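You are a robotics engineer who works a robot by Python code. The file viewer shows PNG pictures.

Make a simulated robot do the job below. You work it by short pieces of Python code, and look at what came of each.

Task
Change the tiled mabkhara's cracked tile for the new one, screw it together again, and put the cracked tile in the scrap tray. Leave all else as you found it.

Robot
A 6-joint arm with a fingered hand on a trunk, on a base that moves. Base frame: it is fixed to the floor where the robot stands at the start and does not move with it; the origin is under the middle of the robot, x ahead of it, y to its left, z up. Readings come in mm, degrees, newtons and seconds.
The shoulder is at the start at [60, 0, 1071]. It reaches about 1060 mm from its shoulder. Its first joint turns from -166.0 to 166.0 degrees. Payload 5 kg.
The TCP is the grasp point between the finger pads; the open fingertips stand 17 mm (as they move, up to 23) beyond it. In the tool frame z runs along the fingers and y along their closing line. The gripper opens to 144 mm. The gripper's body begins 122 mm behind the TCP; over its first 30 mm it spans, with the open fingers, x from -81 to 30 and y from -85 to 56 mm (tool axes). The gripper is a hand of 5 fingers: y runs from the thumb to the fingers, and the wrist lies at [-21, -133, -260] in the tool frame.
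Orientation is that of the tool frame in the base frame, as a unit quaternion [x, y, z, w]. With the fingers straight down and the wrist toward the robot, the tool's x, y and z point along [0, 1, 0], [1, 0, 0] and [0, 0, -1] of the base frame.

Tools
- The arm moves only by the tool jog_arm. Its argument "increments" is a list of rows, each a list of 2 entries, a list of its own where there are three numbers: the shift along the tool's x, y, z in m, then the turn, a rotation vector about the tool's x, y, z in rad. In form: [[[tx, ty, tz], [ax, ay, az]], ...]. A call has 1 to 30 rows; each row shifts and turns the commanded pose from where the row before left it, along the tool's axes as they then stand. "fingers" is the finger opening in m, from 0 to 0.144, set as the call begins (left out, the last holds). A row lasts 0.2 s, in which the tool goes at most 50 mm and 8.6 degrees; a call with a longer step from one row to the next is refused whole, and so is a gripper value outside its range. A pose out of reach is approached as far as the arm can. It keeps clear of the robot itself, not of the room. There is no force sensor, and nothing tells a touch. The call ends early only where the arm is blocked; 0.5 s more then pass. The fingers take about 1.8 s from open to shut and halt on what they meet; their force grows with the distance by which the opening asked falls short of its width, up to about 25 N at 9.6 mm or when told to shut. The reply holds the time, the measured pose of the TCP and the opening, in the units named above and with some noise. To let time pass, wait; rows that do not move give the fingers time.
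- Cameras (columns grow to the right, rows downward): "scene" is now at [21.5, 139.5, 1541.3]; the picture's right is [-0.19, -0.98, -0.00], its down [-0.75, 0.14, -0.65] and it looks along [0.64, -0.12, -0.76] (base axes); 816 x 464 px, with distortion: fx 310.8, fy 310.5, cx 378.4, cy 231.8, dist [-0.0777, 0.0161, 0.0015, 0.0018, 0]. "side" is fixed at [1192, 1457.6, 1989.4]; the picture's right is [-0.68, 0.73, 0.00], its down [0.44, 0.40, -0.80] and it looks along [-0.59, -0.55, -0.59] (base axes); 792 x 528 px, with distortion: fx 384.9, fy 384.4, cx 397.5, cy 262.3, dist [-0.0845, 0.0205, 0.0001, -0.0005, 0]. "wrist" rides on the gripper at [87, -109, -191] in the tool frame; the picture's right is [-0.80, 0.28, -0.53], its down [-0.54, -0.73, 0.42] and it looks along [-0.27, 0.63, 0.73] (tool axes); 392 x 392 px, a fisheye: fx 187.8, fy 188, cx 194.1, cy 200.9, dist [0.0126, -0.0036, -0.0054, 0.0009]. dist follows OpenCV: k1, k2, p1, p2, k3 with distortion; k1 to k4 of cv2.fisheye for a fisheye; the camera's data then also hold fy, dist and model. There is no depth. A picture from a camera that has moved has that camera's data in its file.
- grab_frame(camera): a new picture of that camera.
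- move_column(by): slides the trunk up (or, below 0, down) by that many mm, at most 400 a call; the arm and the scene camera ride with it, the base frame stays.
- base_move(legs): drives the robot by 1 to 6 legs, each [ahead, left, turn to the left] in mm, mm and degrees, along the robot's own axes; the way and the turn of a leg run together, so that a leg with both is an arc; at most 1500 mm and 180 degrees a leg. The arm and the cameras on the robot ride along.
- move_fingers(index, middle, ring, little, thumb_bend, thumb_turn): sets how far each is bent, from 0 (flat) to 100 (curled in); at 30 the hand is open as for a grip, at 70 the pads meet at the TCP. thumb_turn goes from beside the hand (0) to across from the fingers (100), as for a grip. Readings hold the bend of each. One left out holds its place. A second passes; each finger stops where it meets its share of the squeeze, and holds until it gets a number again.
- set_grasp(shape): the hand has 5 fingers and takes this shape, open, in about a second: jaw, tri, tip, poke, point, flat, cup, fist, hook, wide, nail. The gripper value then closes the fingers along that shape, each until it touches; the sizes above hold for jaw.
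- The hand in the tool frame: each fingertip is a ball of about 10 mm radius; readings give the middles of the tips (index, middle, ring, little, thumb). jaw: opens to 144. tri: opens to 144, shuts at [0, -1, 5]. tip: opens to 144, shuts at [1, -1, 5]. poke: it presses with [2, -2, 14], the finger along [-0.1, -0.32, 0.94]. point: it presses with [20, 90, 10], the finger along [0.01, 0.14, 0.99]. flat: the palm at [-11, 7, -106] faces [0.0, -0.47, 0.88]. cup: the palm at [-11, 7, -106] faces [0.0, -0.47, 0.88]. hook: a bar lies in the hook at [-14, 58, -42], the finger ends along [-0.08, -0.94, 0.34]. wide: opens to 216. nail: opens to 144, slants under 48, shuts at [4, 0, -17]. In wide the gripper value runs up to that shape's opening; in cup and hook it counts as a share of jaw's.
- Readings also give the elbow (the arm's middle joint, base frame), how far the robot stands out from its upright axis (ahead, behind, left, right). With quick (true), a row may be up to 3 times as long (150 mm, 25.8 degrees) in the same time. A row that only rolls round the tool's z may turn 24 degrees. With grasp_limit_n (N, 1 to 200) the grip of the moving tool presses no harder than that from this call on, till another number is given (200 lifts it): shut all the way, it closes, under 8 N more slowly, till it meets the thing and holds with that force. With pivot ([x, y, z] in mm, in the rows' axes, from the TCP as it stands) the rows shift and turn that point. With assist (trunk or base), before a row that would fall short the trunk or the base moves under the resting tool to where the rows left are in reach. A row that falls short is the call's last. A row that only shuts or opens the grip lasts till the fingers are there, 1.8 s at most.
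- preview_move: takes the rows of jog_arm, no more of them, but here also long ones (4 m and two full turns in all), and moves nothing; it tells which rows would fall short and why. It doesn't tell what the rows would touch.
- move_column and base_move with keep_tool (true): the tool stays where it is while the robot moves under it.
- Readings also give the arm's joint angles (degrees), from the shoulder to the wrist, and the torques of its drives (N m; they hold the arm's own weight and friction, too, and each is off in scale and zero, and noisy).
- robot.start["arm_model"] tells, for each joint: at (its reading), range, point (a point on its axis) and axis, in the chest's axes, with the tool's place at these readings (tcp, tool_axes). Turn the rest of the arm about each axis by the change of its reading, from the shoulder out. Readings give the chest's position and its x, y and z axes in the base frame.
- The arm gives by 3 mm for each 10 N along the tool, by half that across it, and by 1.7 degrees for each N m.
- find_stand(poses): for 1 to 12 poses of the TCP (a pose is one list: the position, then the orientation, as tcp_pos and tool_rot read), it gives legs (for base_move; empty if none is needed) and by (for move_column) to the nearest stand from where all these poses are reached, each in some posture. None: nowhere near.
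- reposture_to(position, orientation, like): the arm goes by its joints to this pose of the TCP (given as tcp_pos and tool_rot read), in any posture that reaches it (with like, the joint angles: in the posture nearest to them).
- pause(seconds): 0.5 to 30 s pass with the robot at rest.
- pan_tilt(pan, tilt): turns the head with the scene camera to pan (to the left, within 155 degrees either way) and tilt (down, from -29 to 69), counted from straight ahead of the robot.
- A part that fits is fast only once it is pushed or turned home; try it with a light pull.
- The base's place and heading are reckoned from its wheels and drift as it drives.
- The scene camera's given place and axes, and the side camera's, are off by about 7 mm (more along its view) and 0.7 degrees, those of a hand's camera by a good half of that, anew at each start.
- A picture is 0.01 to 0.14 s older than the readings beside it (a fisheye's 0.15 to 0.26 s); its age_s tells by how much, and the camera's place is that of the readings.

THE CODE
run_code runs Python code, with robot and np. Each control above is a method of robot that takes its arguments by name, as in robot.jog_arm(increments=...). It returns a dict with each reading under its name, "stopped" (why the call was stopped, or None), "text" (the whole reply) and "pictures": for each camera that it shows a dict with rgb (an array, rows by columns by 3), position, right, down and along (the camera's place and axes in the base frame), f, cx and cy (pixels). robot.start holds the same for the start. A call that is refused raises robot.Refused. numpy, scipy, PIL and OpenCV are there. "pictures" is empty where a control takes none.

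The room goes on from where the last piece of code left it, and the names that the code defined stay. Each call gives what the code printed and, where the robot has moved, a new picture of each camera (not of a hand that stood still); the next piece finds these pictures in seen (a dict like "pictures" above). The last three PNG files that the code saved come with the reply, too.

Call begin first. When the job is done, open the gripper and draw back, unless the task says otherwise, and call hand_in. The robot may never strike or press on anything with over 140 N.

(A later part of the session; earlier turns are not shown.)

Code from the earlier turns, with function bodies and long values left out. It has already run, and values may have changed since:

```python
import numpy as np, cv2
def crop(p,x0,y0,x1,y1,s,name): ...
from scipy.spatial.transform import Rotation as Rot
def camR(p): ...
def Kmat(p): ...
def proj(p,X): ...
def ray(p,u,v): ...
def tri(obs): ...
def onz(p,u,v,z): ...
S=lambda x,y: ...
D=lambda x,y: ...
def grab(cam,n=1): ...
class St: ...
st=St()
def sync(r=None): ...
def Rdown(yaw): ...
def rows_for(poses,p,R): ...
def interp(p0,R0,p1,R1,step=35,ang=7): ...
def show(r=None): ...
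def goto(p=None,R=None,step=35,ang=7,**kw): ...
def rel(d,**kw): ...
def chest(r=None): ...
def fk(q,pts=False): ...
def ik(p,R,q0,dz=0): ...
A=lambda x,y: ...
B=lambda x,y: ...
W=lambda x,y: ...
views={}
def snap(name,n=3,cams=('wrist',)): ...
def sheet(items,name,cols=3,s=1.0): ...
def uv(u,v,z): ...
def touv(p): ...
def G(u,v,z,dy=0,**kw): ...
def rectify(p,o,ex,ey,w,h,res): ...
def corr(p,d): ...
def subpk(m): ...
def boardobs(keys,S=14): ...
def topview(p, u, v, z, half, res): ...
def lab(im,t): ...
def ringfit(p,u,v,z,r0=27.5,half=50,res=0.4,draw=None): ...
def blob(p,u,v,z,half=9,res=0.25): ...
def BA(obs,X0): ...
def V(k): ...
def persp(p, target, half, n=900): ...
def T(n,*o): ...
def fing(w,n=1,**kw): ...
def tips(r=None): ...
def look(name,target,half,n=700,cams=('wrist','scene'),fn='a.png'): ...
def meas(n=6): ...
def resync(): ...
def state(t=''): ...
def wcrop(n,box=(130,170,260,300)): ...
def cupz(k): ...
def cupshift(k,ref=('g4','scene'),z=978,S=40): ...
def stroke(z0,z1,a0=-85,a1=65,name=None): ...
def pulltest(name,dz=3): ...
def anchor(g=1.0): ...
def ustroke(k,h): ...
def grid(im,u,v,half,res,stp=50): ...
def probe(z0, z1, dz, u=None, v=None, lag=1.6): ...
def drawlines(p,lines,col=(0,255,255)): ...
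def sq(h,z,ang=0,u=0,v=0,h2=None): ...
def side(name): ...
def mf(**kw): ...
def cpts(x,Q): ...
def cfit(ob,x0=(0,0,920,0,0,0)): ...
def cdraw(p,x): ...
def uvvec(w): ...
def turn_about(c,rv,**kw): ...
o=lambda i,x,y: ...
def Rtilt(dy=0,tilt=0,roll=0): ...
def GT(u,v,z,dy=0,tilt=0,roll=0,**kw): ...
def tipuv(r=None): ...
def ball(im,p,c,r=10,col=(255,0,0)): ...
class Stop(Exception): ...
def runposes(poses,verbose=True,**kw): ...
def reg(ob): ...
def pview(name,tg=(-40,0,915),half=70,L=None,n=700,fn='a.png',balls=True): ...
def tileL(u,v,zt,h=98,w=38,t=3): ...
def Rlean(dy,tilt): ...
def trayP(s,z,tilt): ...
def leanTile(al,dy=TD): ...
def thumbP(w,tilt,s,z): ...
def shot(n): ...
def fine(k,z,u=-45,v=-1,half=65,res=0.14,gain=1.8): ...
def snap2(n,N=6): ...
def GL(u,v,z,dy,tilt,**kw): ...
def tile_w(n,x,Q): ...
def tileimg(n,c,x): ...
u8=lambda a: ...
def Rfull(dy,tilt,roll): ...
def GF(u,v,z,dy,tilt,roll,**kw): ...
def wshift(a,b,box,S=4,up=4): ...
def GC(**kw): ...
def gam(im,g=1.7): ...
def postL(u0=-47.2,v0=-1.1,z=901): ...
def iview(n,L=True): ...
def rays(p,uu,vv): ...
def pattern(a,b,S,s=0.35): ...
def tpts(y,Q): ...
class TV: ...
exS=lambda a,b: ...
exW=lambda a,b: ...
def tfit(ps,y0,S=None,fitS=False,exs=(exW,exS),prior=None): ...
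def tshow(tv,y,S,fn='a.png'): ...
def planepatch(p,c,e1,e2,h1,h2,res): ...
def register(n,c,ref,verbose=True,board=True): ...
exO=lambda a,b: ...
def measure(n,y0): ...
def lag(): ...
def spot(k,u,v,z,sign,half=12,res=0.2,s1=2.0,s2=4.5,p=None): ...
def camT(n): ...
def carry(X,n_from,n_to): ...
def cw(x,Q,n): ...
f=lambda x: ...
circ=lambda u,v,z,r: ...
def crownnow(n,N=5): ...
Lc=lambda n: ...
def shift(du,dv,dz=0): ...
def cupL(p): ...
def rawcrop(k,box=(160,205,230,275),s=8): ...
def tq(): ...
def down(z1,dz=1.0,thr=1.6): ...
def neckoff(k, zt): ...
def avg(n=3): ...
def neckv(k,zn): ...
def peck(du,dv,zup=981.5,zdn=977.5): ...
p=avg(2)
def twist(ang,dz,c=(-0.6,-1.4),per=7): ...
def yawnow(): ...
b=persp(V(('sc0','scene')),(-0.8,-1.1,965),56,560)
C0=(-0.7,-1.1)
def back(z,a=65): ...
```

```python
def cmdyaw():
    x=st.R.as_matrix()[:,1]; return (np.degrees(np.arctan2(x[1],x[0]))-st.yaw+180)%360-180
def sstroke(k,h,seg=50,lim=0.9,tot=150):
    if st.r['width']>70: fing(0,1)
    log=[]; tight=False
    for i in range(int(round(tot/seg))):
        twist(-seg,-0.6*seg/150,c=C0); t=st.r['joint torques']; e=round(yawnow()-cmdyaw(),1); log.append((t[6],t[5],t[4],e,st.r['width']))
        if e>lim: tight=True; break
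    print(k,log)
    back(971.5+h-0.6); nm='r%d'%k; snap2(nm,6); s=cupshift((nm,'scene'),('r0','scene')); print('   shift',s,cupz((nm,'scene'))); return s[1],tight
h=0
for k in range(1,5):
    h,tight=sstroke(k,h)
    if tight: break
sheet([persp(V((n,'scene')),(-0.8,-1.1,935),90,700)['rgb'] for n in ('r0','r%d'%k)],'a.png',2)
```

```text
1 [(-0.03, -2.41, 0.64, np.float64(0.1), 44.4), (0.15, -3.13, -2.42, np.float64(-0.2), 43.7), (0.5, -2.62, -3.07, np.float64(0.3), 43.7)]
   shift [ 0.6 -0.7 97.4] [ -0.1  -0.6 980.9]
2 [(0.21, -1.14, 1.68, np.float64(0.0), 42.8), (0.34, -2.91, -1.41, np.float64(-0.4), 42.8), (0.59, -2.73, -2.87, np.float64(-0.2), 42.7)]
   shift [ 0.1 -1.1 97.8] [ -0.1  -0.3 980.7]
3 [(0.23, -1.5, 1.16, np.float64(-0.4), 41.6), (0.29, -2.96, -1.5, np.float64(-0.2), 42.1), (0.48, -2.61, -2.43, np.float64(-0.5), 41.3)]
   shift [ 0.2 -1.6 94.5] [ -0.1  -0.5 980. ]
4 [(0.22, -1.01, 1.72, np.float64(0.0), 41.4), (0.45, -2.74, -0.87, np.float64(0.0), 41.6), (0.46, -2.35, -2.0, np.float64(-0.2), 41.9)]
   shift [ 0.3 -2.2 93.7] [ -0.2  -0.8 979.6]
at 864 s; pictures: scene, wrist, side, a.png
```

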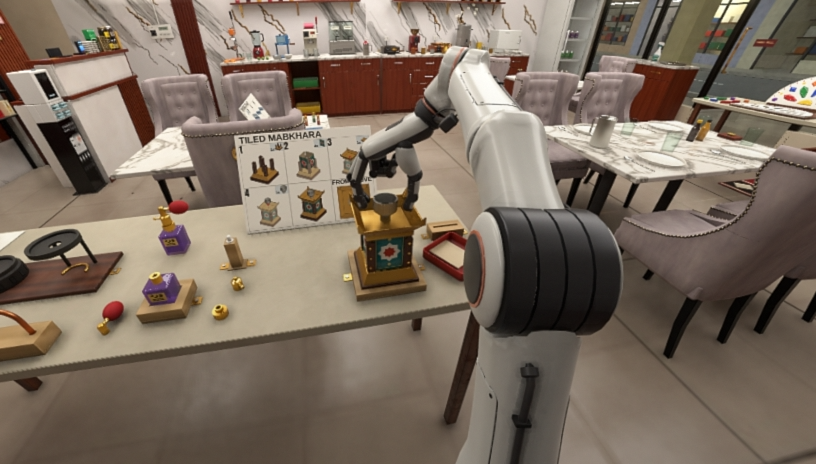

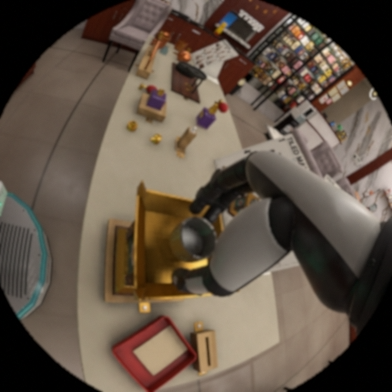

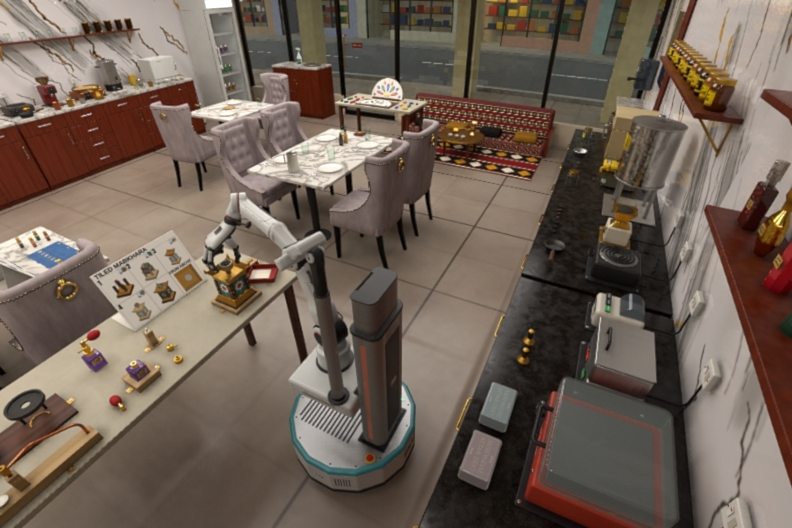

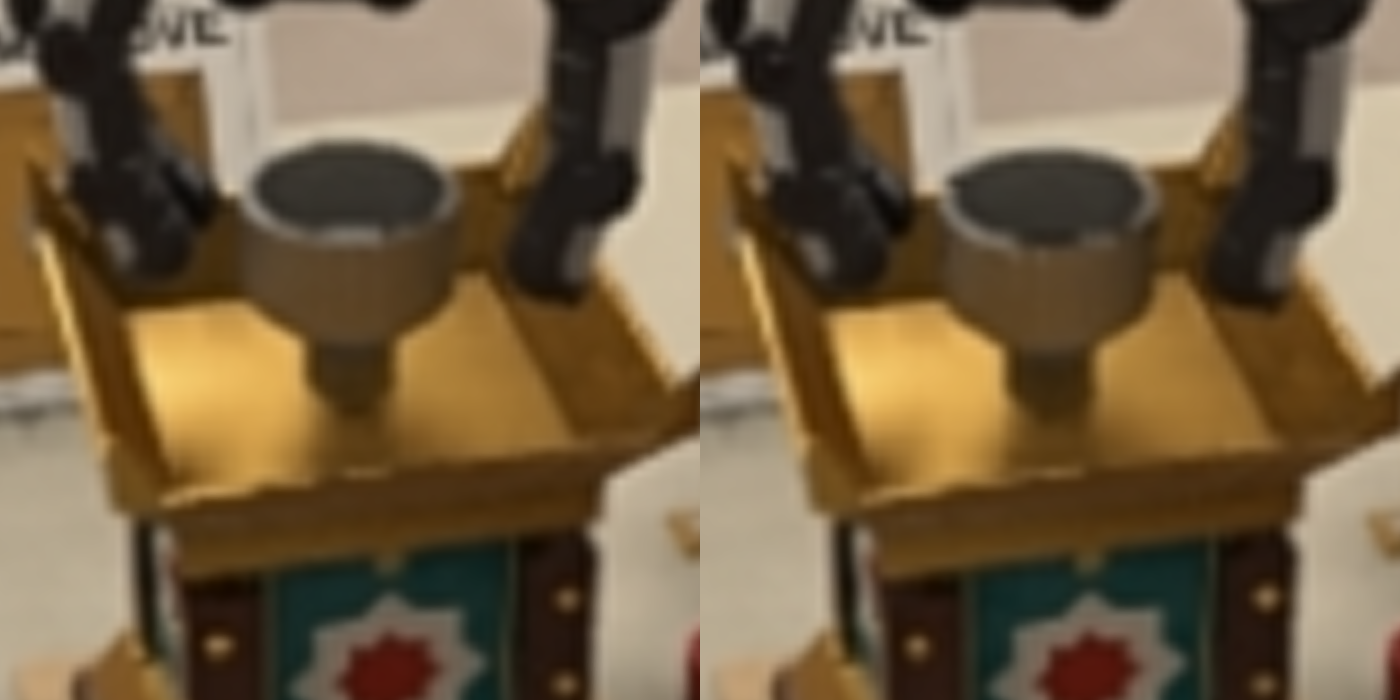

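```python
tips()
fing(0,1); tips()
for k in range(5,8):
    h,tight=sstroke(k,h,seg=30); 
    tips()
    if tight: break
sheet([persp(V((n,'scene')),(-0.8,-1.1,935),90,700)['rgb'] for n in ('r0','r%d'%k)],'a.png',2)
```

```text
tri 76.2 [48.0, 49.0, 95.0, 96.0, 49.0, 100.0] [[11.9, 47.6, 5.9], [-12.1, 47.9, 6.2], [-34.8, -10.4, -79.5], [-51.3, -12.1, -88.3], [0.5, -49.8, 3.8]]
tri 43.6 [58.0, 58.0, 98.0, 100.0, 57.0, 100.0] [[12.4, 30.4, 5.3], [-12.4, 31.5, 4.1], [-34.9, -10.8, -85.8], [-51.0, -10.1, -94.4], [-0.3, -33.8, 3.5]]
5 [(-0.02, -1.11, 1.04, np.float64(0.2), 42.8), (-0.13, -1.67, 0.17, np.float64(0.0), 42.5), (0.02, -1.86, -1.29, np.float64(0.0), 42.3), (0.06, -1.52, -2.49, np.float64(0.1), 41.6), (0.23, -1.86, -2.72, np.float64(0.1), 41.5)]
   shift [ 0.  -2.5 98.7] [ -0.2  -0.9 979. ]
tri 76.9 [48.0, 49.0, 95.0, 96.0, 49.0, 100.0] [[11.6, 48.4, 6.4], [-12.8, 48.3, 6.1], [-36.7, -10.2, -78.1], [-51.6, -12.1, -87.8], [-0.2, -50.5, 4.8]]
6 [(0.14, -0.76, 1.86, np.float64(-0.2), 41.3), (0.05, -2.01, 0.36, np.float64(-0.4), 41.4), (0.29, -2.58, -0.56, np.float64(-0.5), 41.9), (0.2, -2.06, -2.05, np.float64(-0.1), 41.9), (0.31, -1.71, -2.03, np.float64(-0.5), 41.8)]
   shift [-0.4 -3.1 95.9] [ -0.1  -0.6 978.6]
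tri 75.9 [49.0, 49.0, 95.0, 96.0, 48.0, 100.0] [[12.5, 47.7, 5.7], [-13.2, 48.1, 5.9], [-34.6, -9.7, -79.8], [-51.2, -12.3, -88.1], [0.0, -50.9, 3.7]]
7 [(0.0, -1.42, 1.81, np.float64(-0.2), 45.3), (0.2, -2.84, 1.0, np.float64(-0.4), 44.0), (0.37, -3.55, -1.77, np.float64(-0.1), 43.9), (0.52, -3.33, -3.24, np.float64(-0.0), 43.9), (0.55, -3.06, -3.73, np.float64(-0.2), 43.9)]
   shift [-0.1 -3.6 97.4] [ -0.1  -0.3 978.4]
tri 76.0 [49.0, 49.0, 95.0, 96.0, 48.0, 100.0] [[12.5, 47.3, 6.0], [-13.0, 48.1, 6.0], [-34.3, -9.6, -79.4], [-51.8, -11.6, -88.3], [-0.3, -50.2, 3.8]]
at 912 s; pictures: scene, wrist, side, a.png
```

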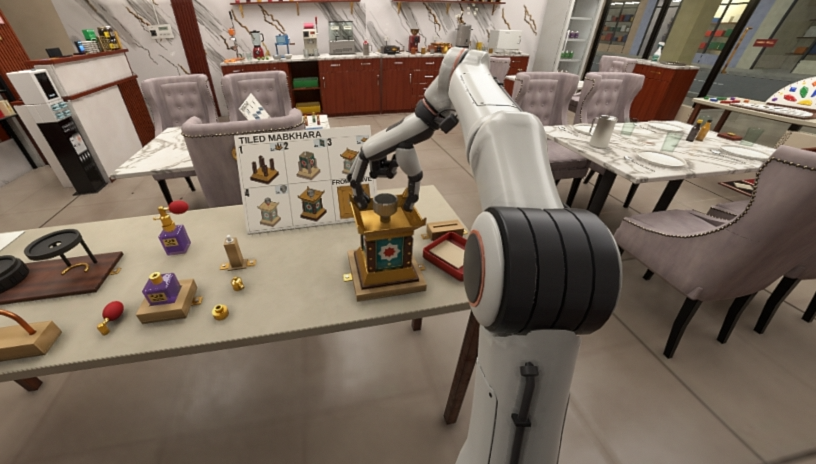

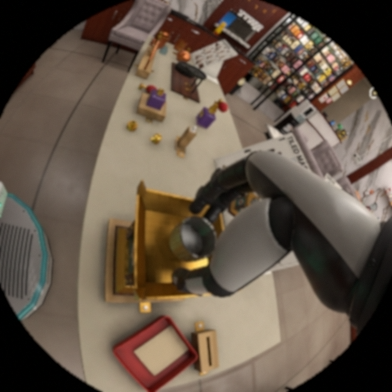

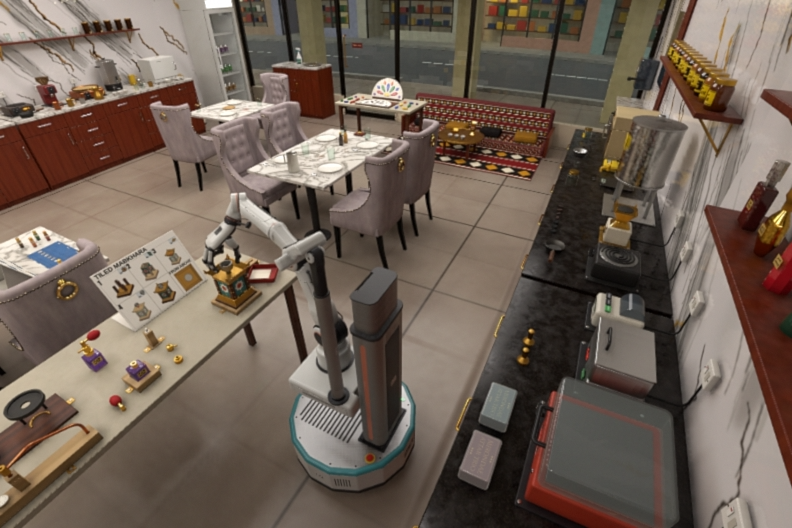

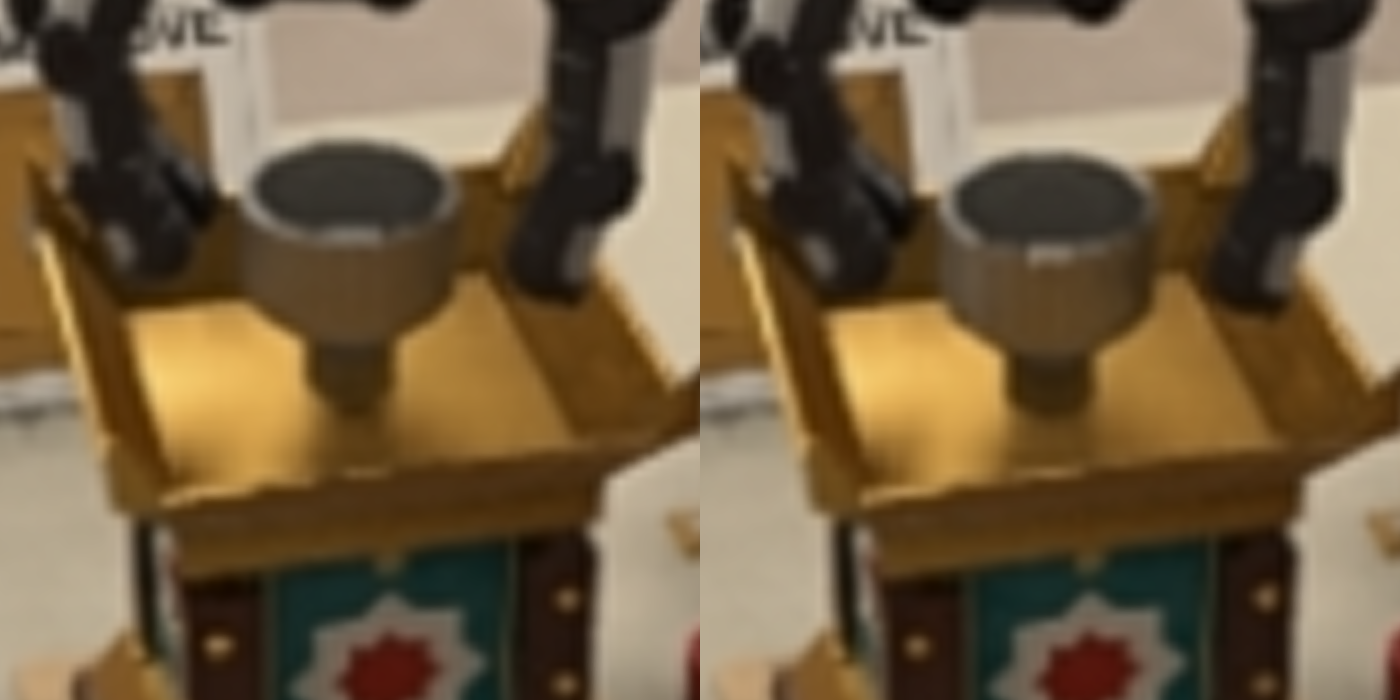

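```python
def sstroke2(k,h,seg=15,lim=1.0,tot=150):
    if st.r['width']>70: fing(0,1)
    log=[]; tight=False
    for i in range(int(round(tot/seg))):
        twist(-seg,-0.52*seg/150,c=C0); t=st.r['joint torques']; e=float(round(yawnow()-cmdyaw(),1)); log.append((int(round(cmdyaw())),t[6],e,st.r['width']))
        if e>lim: tight=True; break
    print(k,log)
    back(971.5+h-0.5); nm='r%d'%k; snap2(nm,6); s=cupshift((nm,'scene'),('r0','scene')); print('   shift',s,cupz((nm,'scene'))); return s[1],tight
for k in range(8,10):
    h,tight=sstroke2(k,h)
    if tight: break
sheet([persp(V((n,'scene')),(-0.8,-1.1,935),90,700)['rgb'] for n in ('r0','r%d'%k)],'a.png',2)
```

```text
8 [(50, 0.07, 0.0, 43.1), (35, 0.08, -0.4, 42.9), (20, 0.06, -0.4, 42.2), (5, 0.16, -0.5, 42.5), (-10, 0.18, -0.0, 42.5), (-25, 0.27, -0.4, 42.4), (-40, 0.35, -0.4, 42.4), (-55, 0.26, -0.3, 42.4), (-70, 0.35, -0.2, 42.4), (-85, 0.42, -0.2, 42.4)]
   shift [-0.2 -3.8 94. ] [ -0.2  -0.9 977.6]
9 [(50, 0.04, 0.0, 44.6), (35, 0.13, 0.1, 44.5), (20, 0.24, -0.3, 44.1), (5, 0.21, 0.0, 43.8), (-10, 0.3, -0.2, 43.3), (-25, 0.28, -0.3, 43.3), (-40, 0.33, -0.2, 43.4), (-55, 0.36, -0.3, 43.4), (-70, 0.57, 0.3, 43.3), (-85, 0.58, 0.4, 43.3)]
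   shift [ 0.  -4.  94.2] [ -0.   -0.2 977.8]
at 950 s; pictures: scene, wrist, side, a.png
```

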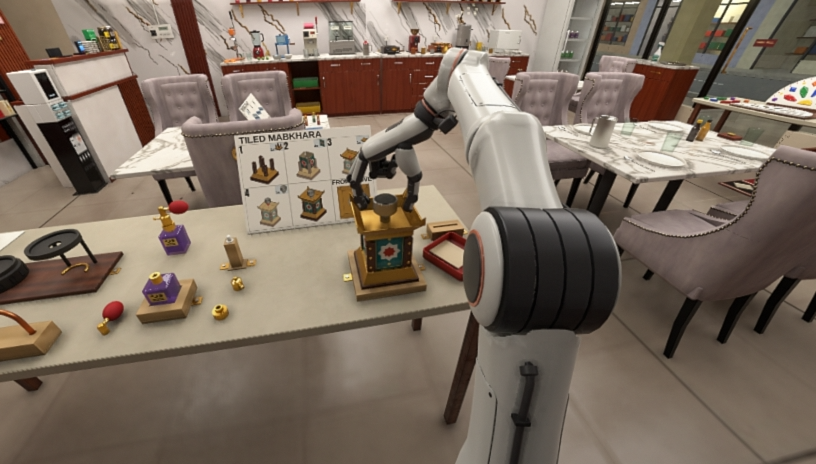

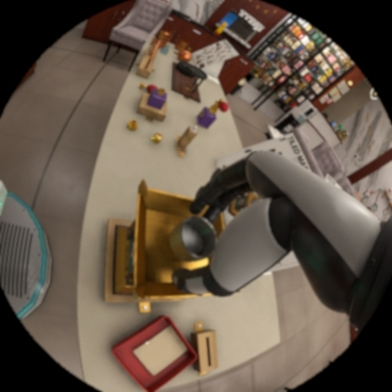

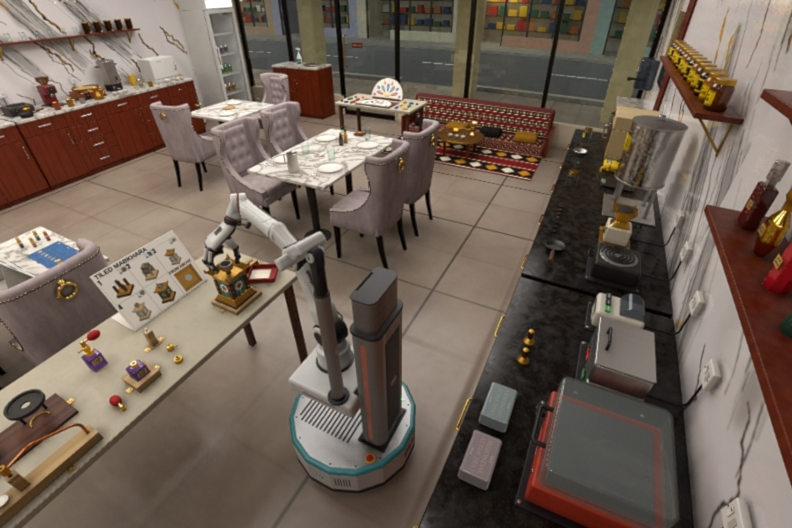

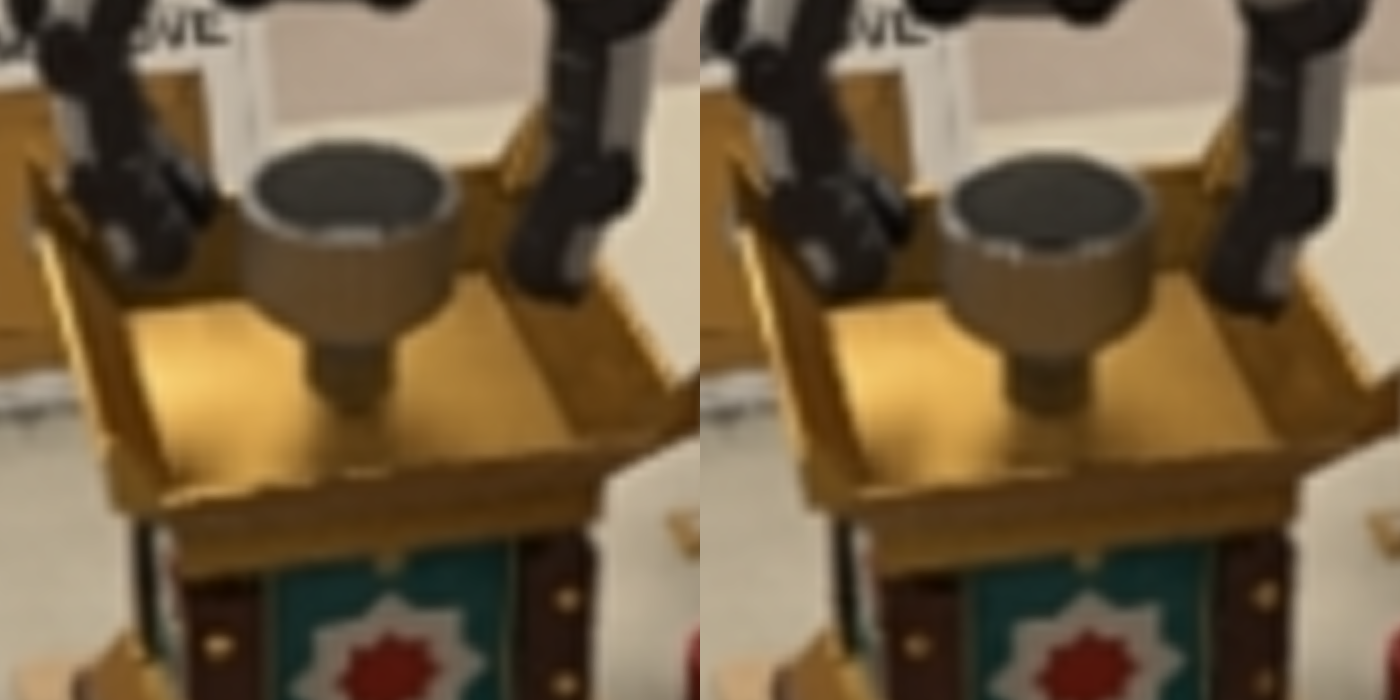

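```python
def yl(n=3):
    e=[];T=[]
    for i in range(n):
        st.r=robot.pause(seconds=0.5); e.append(yawnow()-cmdyaw()); T.append(st.r['joint torques'])
    return round(float(np.mean(e)),2),np.mean(T,0).round(2).tolist()
print('open',yl())
fing(0,1); print('grip',yl()); snap2('t0_',6)
for i in range(6):
    twist(-4,0,c=C0,per=2); print(round(cmdyaw()),yl(2),st.r['width'],st.r['fingertips'][0],st.r['fingertips'][1],st.r['fingertips'][4])
snap2('t1_',6)
sheet([persp(V((n,'scene')),(-0.8,-1.1,880),150,600)['rgb'] for n in ('r8','r9','t1_')]+[persp(V((n,'wrist')),(-0.8,-1.1,960),70,600)['rgb'] for n in ('r8','t0_','t1_')],'a.png',3)
```

```text
open (0.0, [-0.46, -25.35, -0.33, -15.12, 2.66, 0.82, 0.16])
grip (0.0, [0.99, -25.59, -0.54, -14.86, 1.94, 0.57, 0.06])
61 (0.1, [0.7, -24.51, -0.58, -15.85, 1.9, 0.33, 0.18]) 41.7 [13.0, 31.8, 6.2] [-13.7, 31.1, 5.9] [-0.5, -33.9, 3.9]
57 (-0.1, [0.9, -24.78, -0.28, -15.38, 1.81, 0.25, 0.21]) 41.7 [13.0, 31.8, 6.2] [-13.7, 31.1, 5.9] [0.1, -34.1, 3.7]
53 (0.3, [1.01, -24.34, -0.68, -15.94, 1.72, 0.04, 0.2]) 42.0 [11.4, 31.9, 6.3] [-13.1, 29.8, 6.6] [0.1, -34.1, 3.7]
49 (0.3, [1.11, -23.32, -0.15, -15.6, 1.69, -0.16, 0.21]) 42.0 [11.4, 31.9, 6.3] [-13.4, 30.9, 5.5] [0.1, -34.1, 3.7]
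45 (0.3, [1.19, -23.2, -0.52, -16.08, 1.64, -0.31, 0.22]) 42.1 [11.4, 31.9, 6.3] [-12.6, 30.8, 6.4] [-1.0, -34.2, 3.9]
41 (0.4, [1.02, -22.51, -0.39, -16.42, 1.68, -0.46, 0.22]) 42.1 [11.4, 31.9, 6.3] [-13.3, 30.3, 5.8] [-1.0, -34.2, 3.9]
at 966 s; pictures: scene, wrist, side, a.png
```

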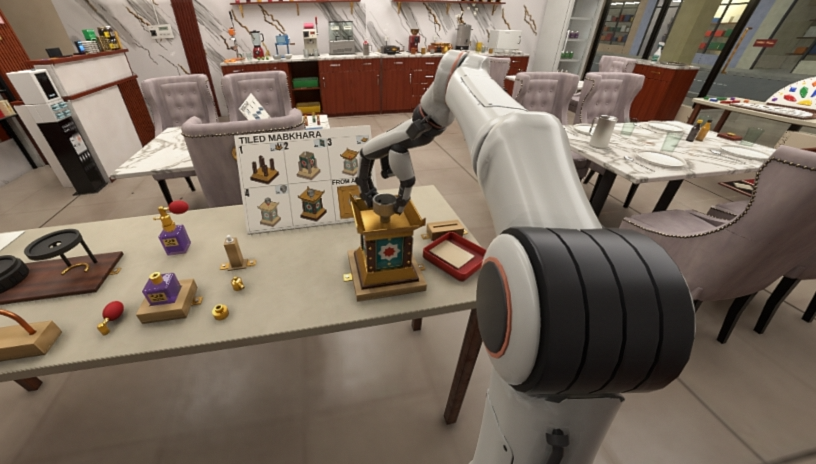

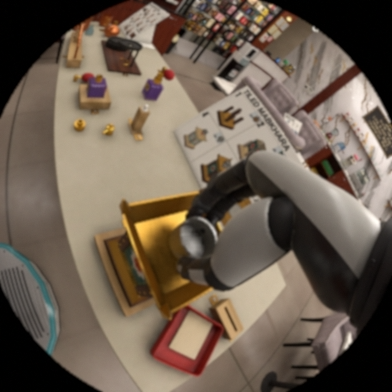

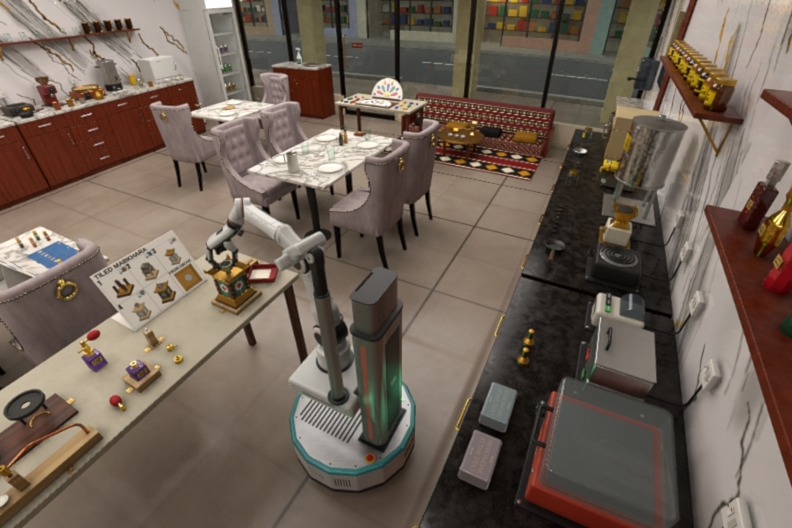

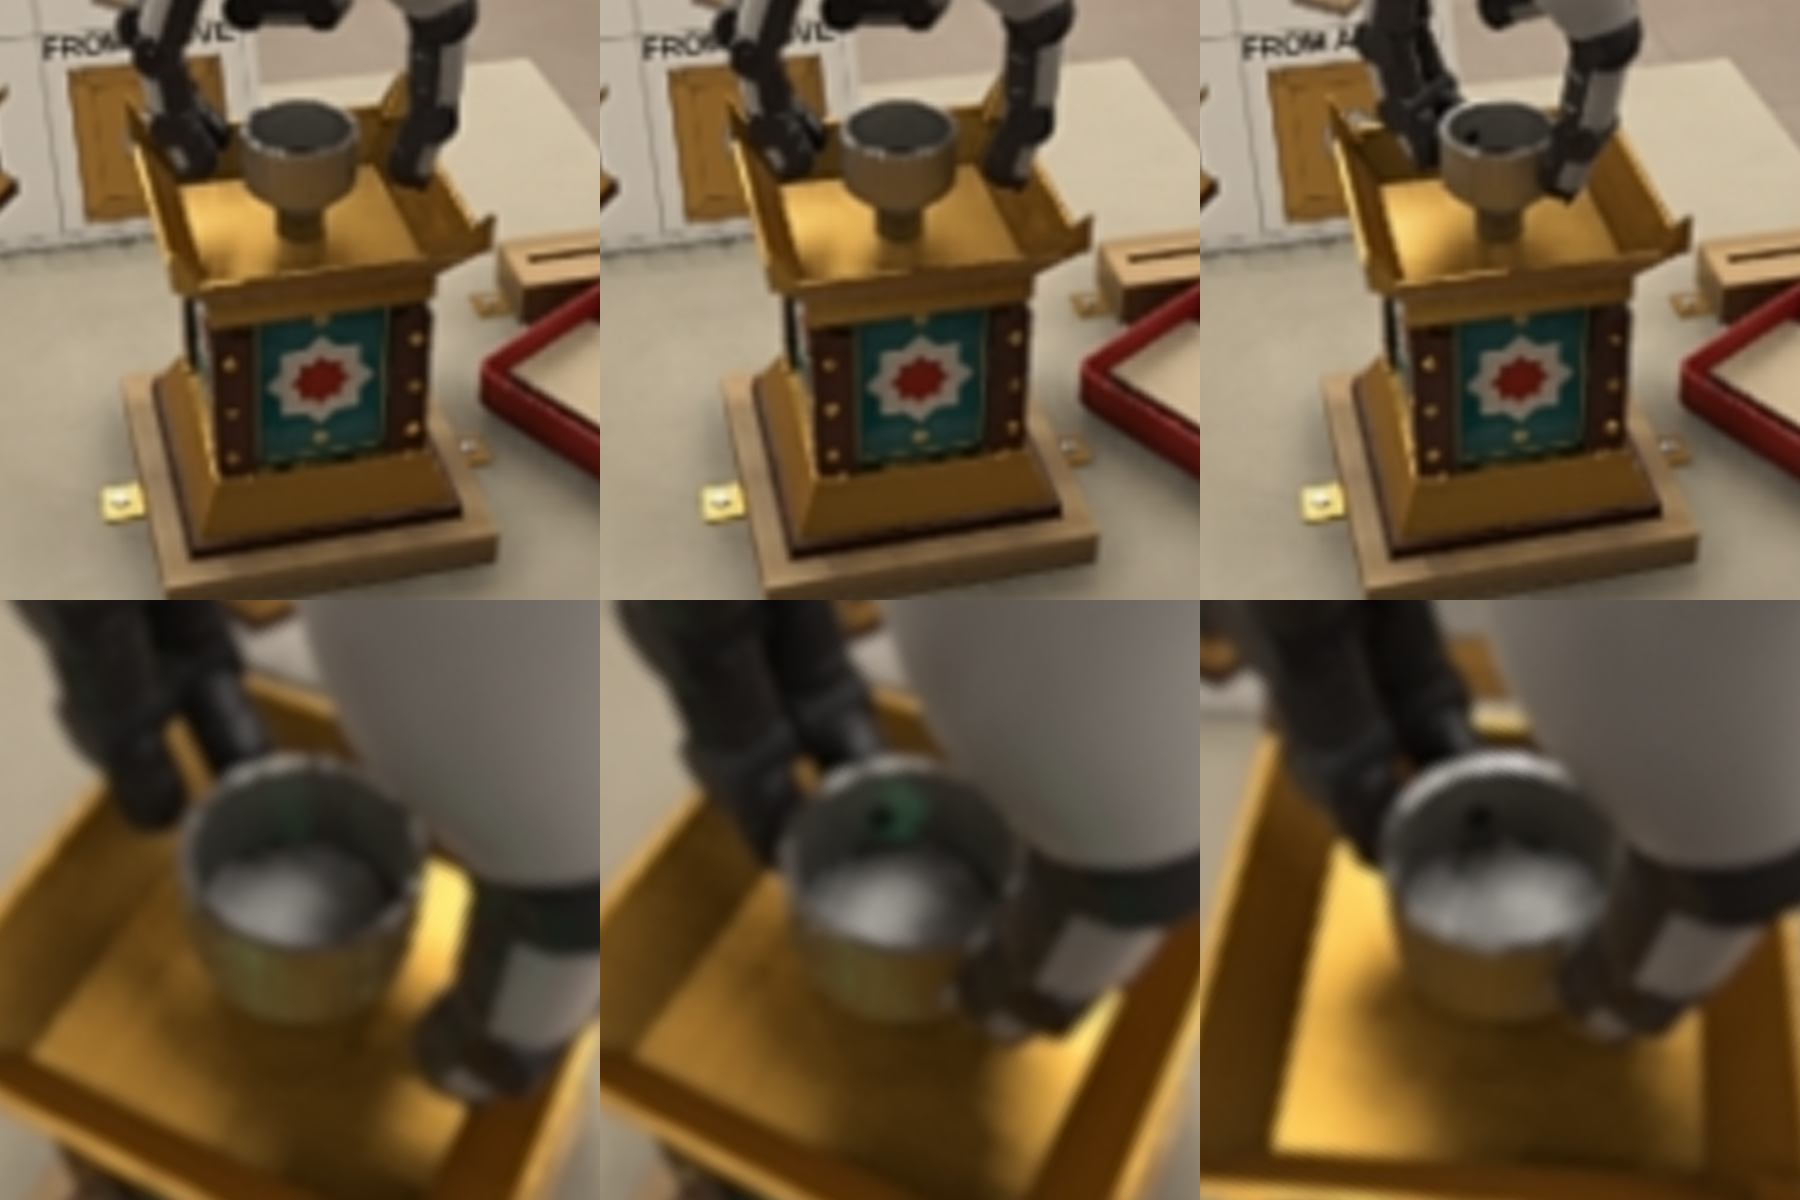

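```python
for i in range(8):
    twist(-15,0,c=C0,per=5); print(round(cmdyaw()),yl(1),st.r['width'])
    if yawnow()-cmdyaw()>2: break
back(967.0); snap2('r10',12); print(cupshift(('r10','scene'),('r9','scene')),cupz(('r10','scene')))
def scrop(k,box=(366,188,404,226),s=14):
    x0,y0,x1,y1=box; im=views[(k,'scene')]['rgb'][y0:y1,x0:x1].astype(np.uint8); return cv2.resize(im,None,fx=s,fy=s,interpolation=cv2.INTER_NEAREST)
sheet([scrop(k) for k in ('r6','r7','r8','r9','r10')],'a.png',3)
```

```text
26 (0.5, [0.93, -20.96, -0.7, -17.59, 1.21, -1.08, 0.32]) 41.8
11 (0.8, [0.6, -20.38, -0.5, -17.35, 0.85, -1.38, 0.42]) 42.0
-4 (0.8, [-1.25, -20.26, -0.72, -17.42, 0.94, -1.54, 0.67]) 41.6
-19 (1.0, [-1.4, -19.07, -0.49, -17.73, 0.19, -1.93, 0.78]) 41.4
-34 (1.4, [-2.74, -18.83, -0.1, -18.51, -0.13, -2.18, 1.03]) 40.4
-49 (1.4, [-2.64, -19.44, -0.76, -19.06, -0.36, -2.62, 1.31]) 40.0
-64 (1.7, [-2.72, -19.28, -0.19, -16.9, -1.05, -1.85, 1.3]) 40.2
-79 (1.6, [-1.69, -21.31, -0.7, -16.77, -1.65, -1.85, 1.31]) 40.0
[-1.2 -0.3 98.8] [  0.1   0.5 977.3]
at 985 s; pictures: scene, wrist, side, a.png
```

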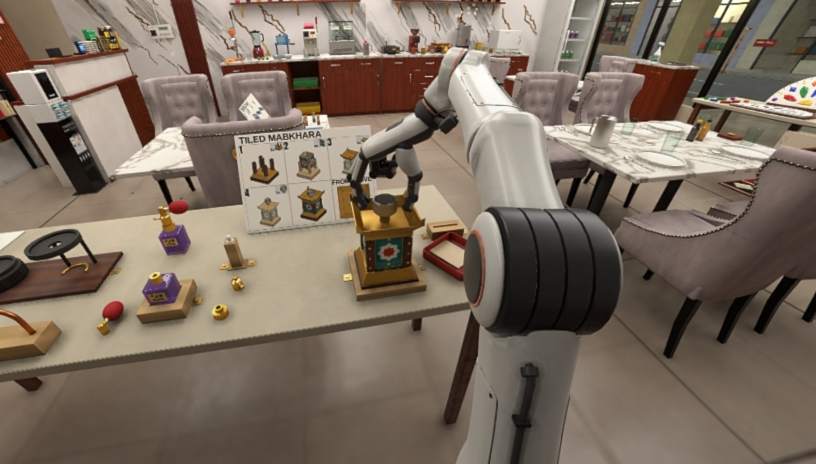

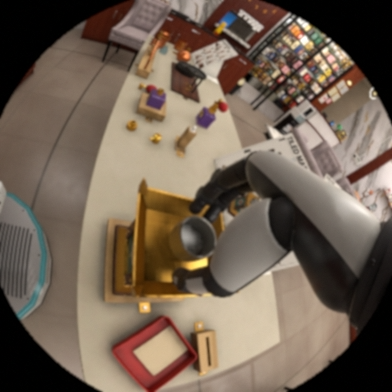

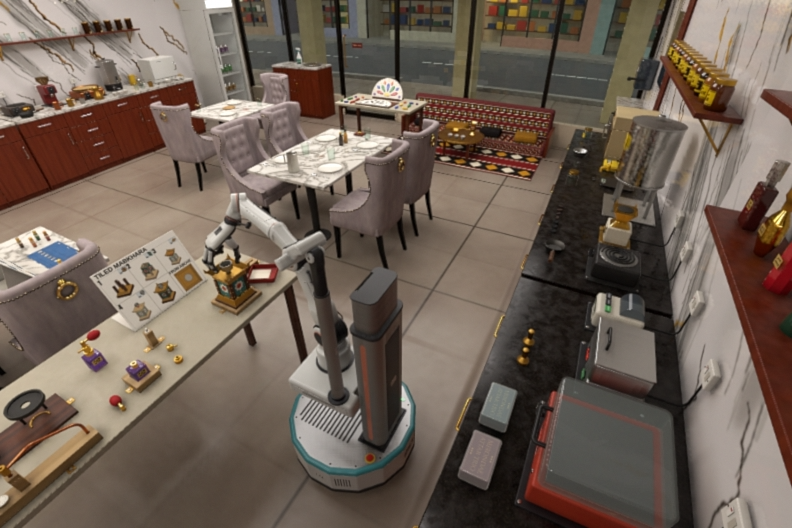

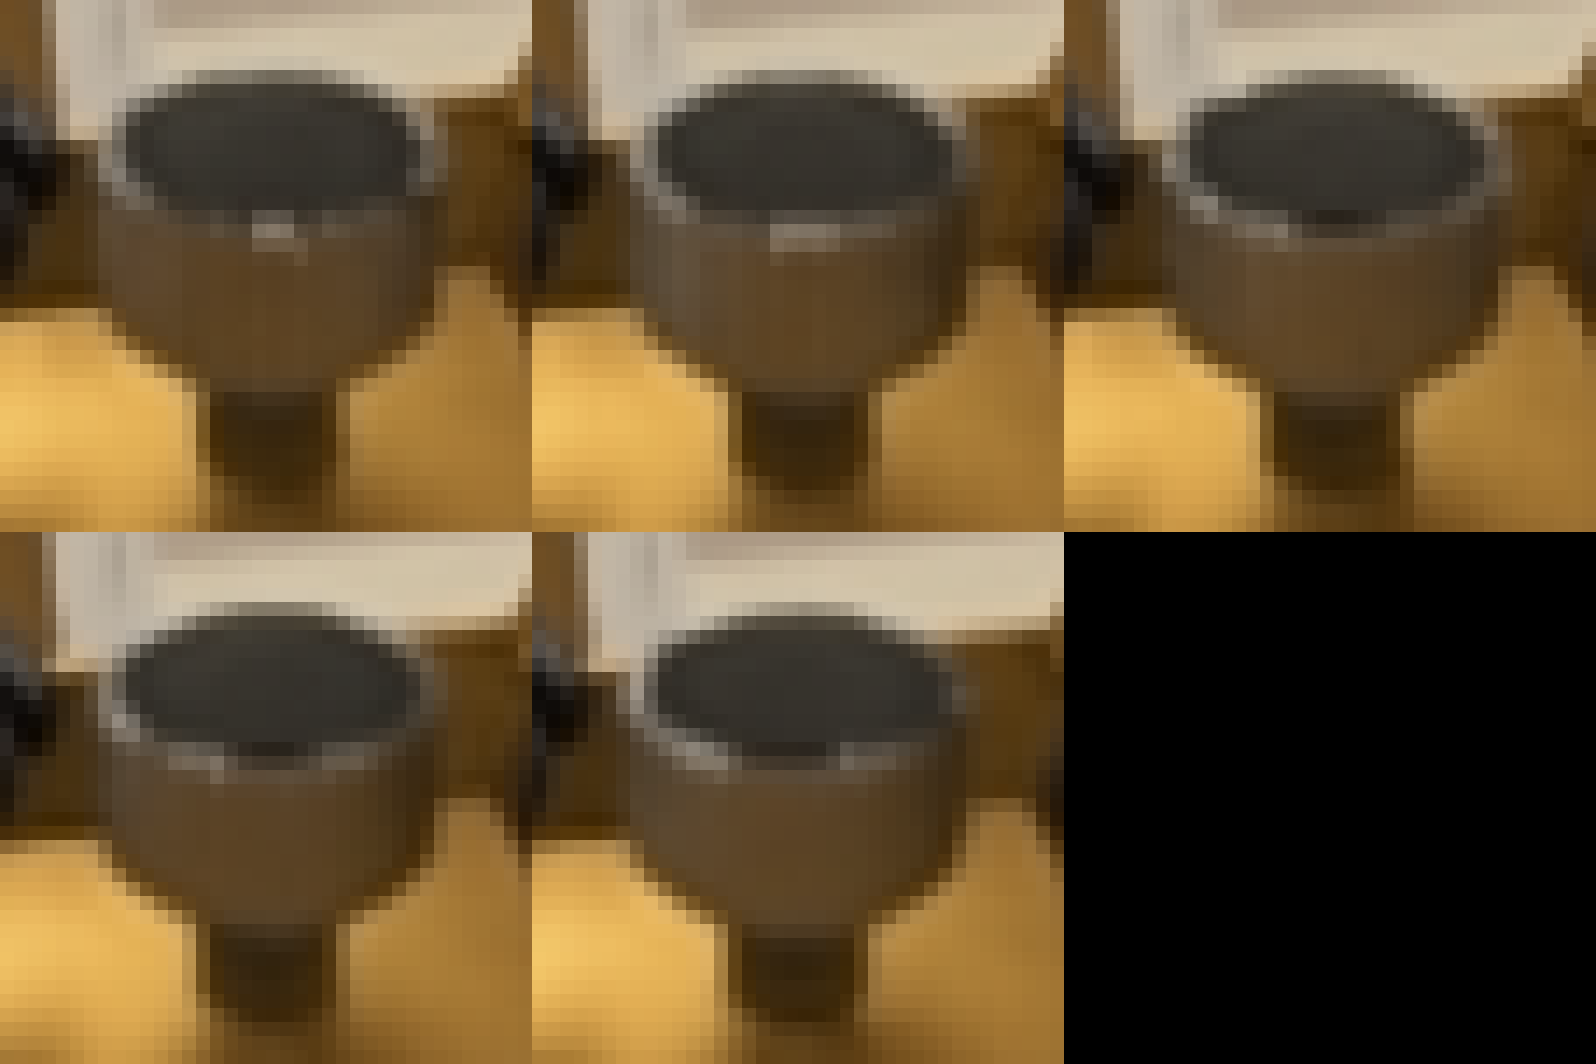

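```python
fing(0,1); print('grip',yl(2))
for i in range(4):
    twist(-2,0,c=C0,per=2); r_=yl(1); print(round(cmdyaw()),r_,st.r['width'])
    if r_[0]>1.0: break
snap2('f0_',6); shift(0,0,2.0); snap2('f1_',6); print('pull',cupshift(('f1_','scene'),('f0_','scene')),tq(),lag()); shift(0,0,-2.0)
fing(76,2); anchor(1.0); tips()
rel([0,0,30],step=10,verbose=False); rel([0,0,45],step=20,verbose=False); anchor(1.0); G(0,0,1050,0)
snap2('fin0',10)
L=[sq(72.5,944,0,-0.3,-0.3),sq(50.3,921.7,0,-0.3,-0.3),circ(-0.3,-0.3,978,27.5)]
a=persp(V(('fin0','wrist')),(0,0,915),120,800); b=persp(V(('fin0','scene')),(0,0,880),150,800)
sheet([drawlines(a,L),b['rgb']],'a.png',2); print(cupz(('fin0','scene')))
```

```text
grip (-0.3, [1.02, -26.4, -0.44, -15.22, 2.15, 0.55, 0.1])
63 (0.0, [1.08, -25.03, -0.43, -15.7, 2.12, 0.05, 0.06]) 44.3
61 (0.5, [1.17, -24.46, -0.36, -16.12, 2.02, 0.3, 0.23]) 44.2
59 (0.6, [1.62, -25.86, -0.61, -16.63, 2.42, -0.23, 0.27]) 44.0
57 (1.1, [0.65, -24.1, -0.67, -15.75, 2.01, 0.46, 0.48]) 43.5
pull [ 0.2 -0.1 99.6] (-28.09, -16.84) [ 0.2 -0.5 -2.4]
tri 74.6 [49.0, 49.0, 95.0, 96.0, 48.0, 100.0] [[12.5, 47.3, 6.1], [-11.8, 46.9, 6.3], [-35.2, -9.1, -78.0], [-51.2, -11.1, -88.2], [0.4, -50.0, 4.5]]
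t 1000.7 tcp [697.2, -46.0, 1049.7] err [-0.2  0.2 -0.3] [-0.3 -0.2 -0.2] w 74.6 q [4.0, -0.1, 0.0, 75.0, -20.5, 80.2, -26.4] stop None
[  0.    0.2 977.6]
at 1001 s; pictures: scene, wrist, side, a.png
```

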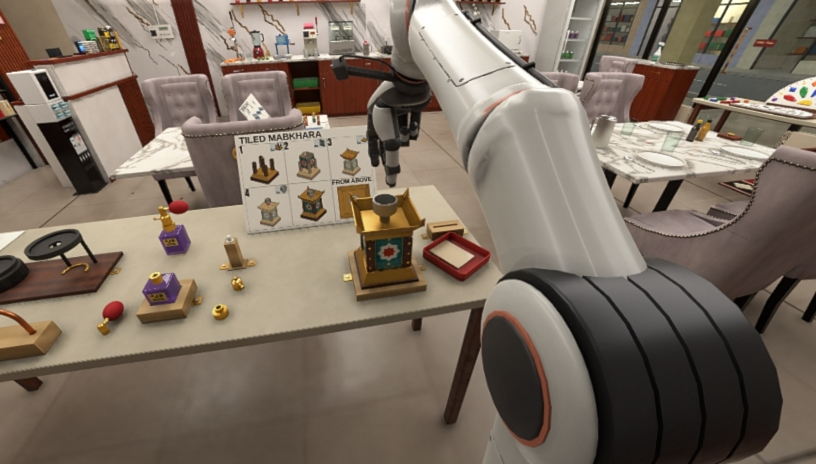

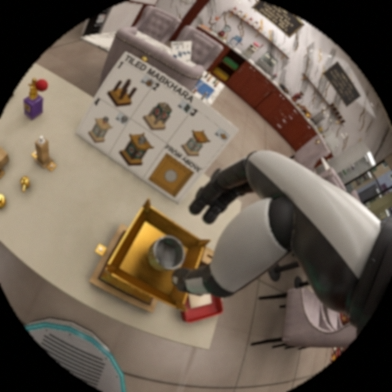

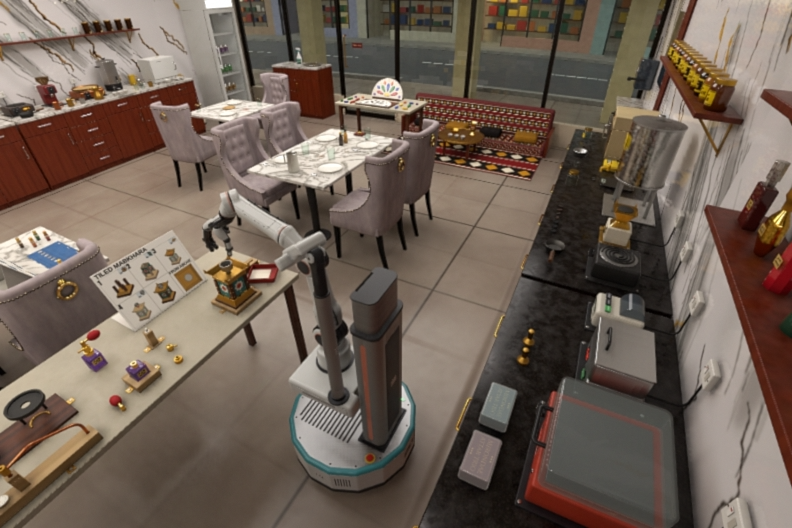

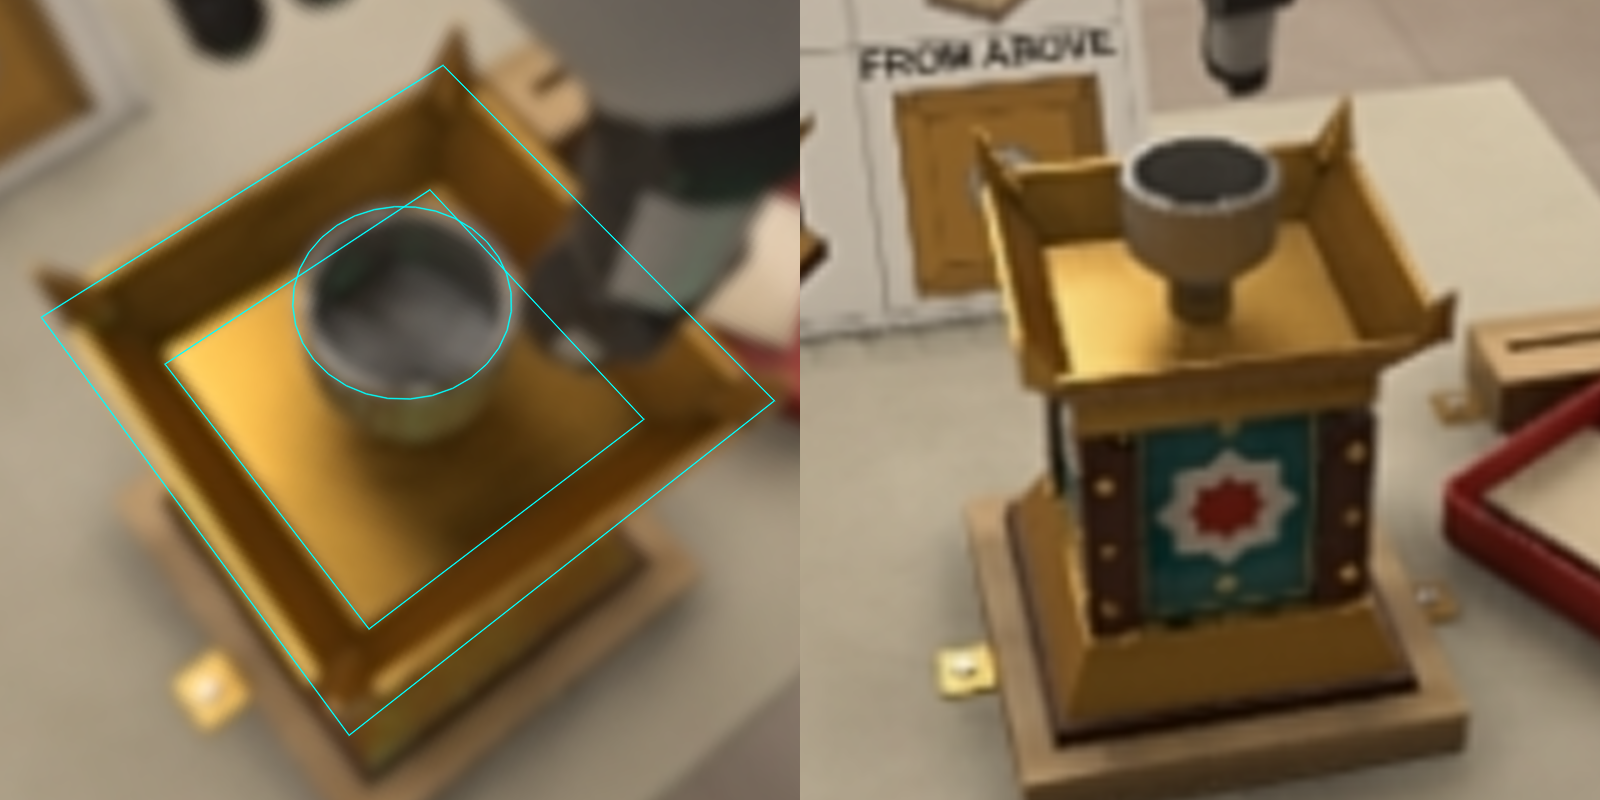

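```python
fing(110,2)
G(0,0,1080,0,verbose=False); G(-110,-190,1080,0,verbose=False); snap2('fin1',8)
G(-230,-150,1100,0); snap2('fin2',8)
ims=[persp(V(('fin1','wrist')),(0,-100,830),230,700)['rgb'],persp(V(('fin2','wrist')),(0,0,865),140,700)['rgb'],persp(V(('s','scene')),(0,-60,850),260,700)['rgb'],persp(V(('fin0','scene')),(0,-60,850),260,700)['rgb']]
sheet(ims,'a.png',2)
```

```text
t 1007.2 tcp [494.4, 139.4, 1099.2] err [ 0.5  1.2 -0.8] [-0.8  0.1 -0.2] w 112.5 q [42.4, -22.2, 0.0, 87.8, -7.8, 102.4, -69.7] stop None
at 1008 s; pictures: scene, wrist, side, a.png
```

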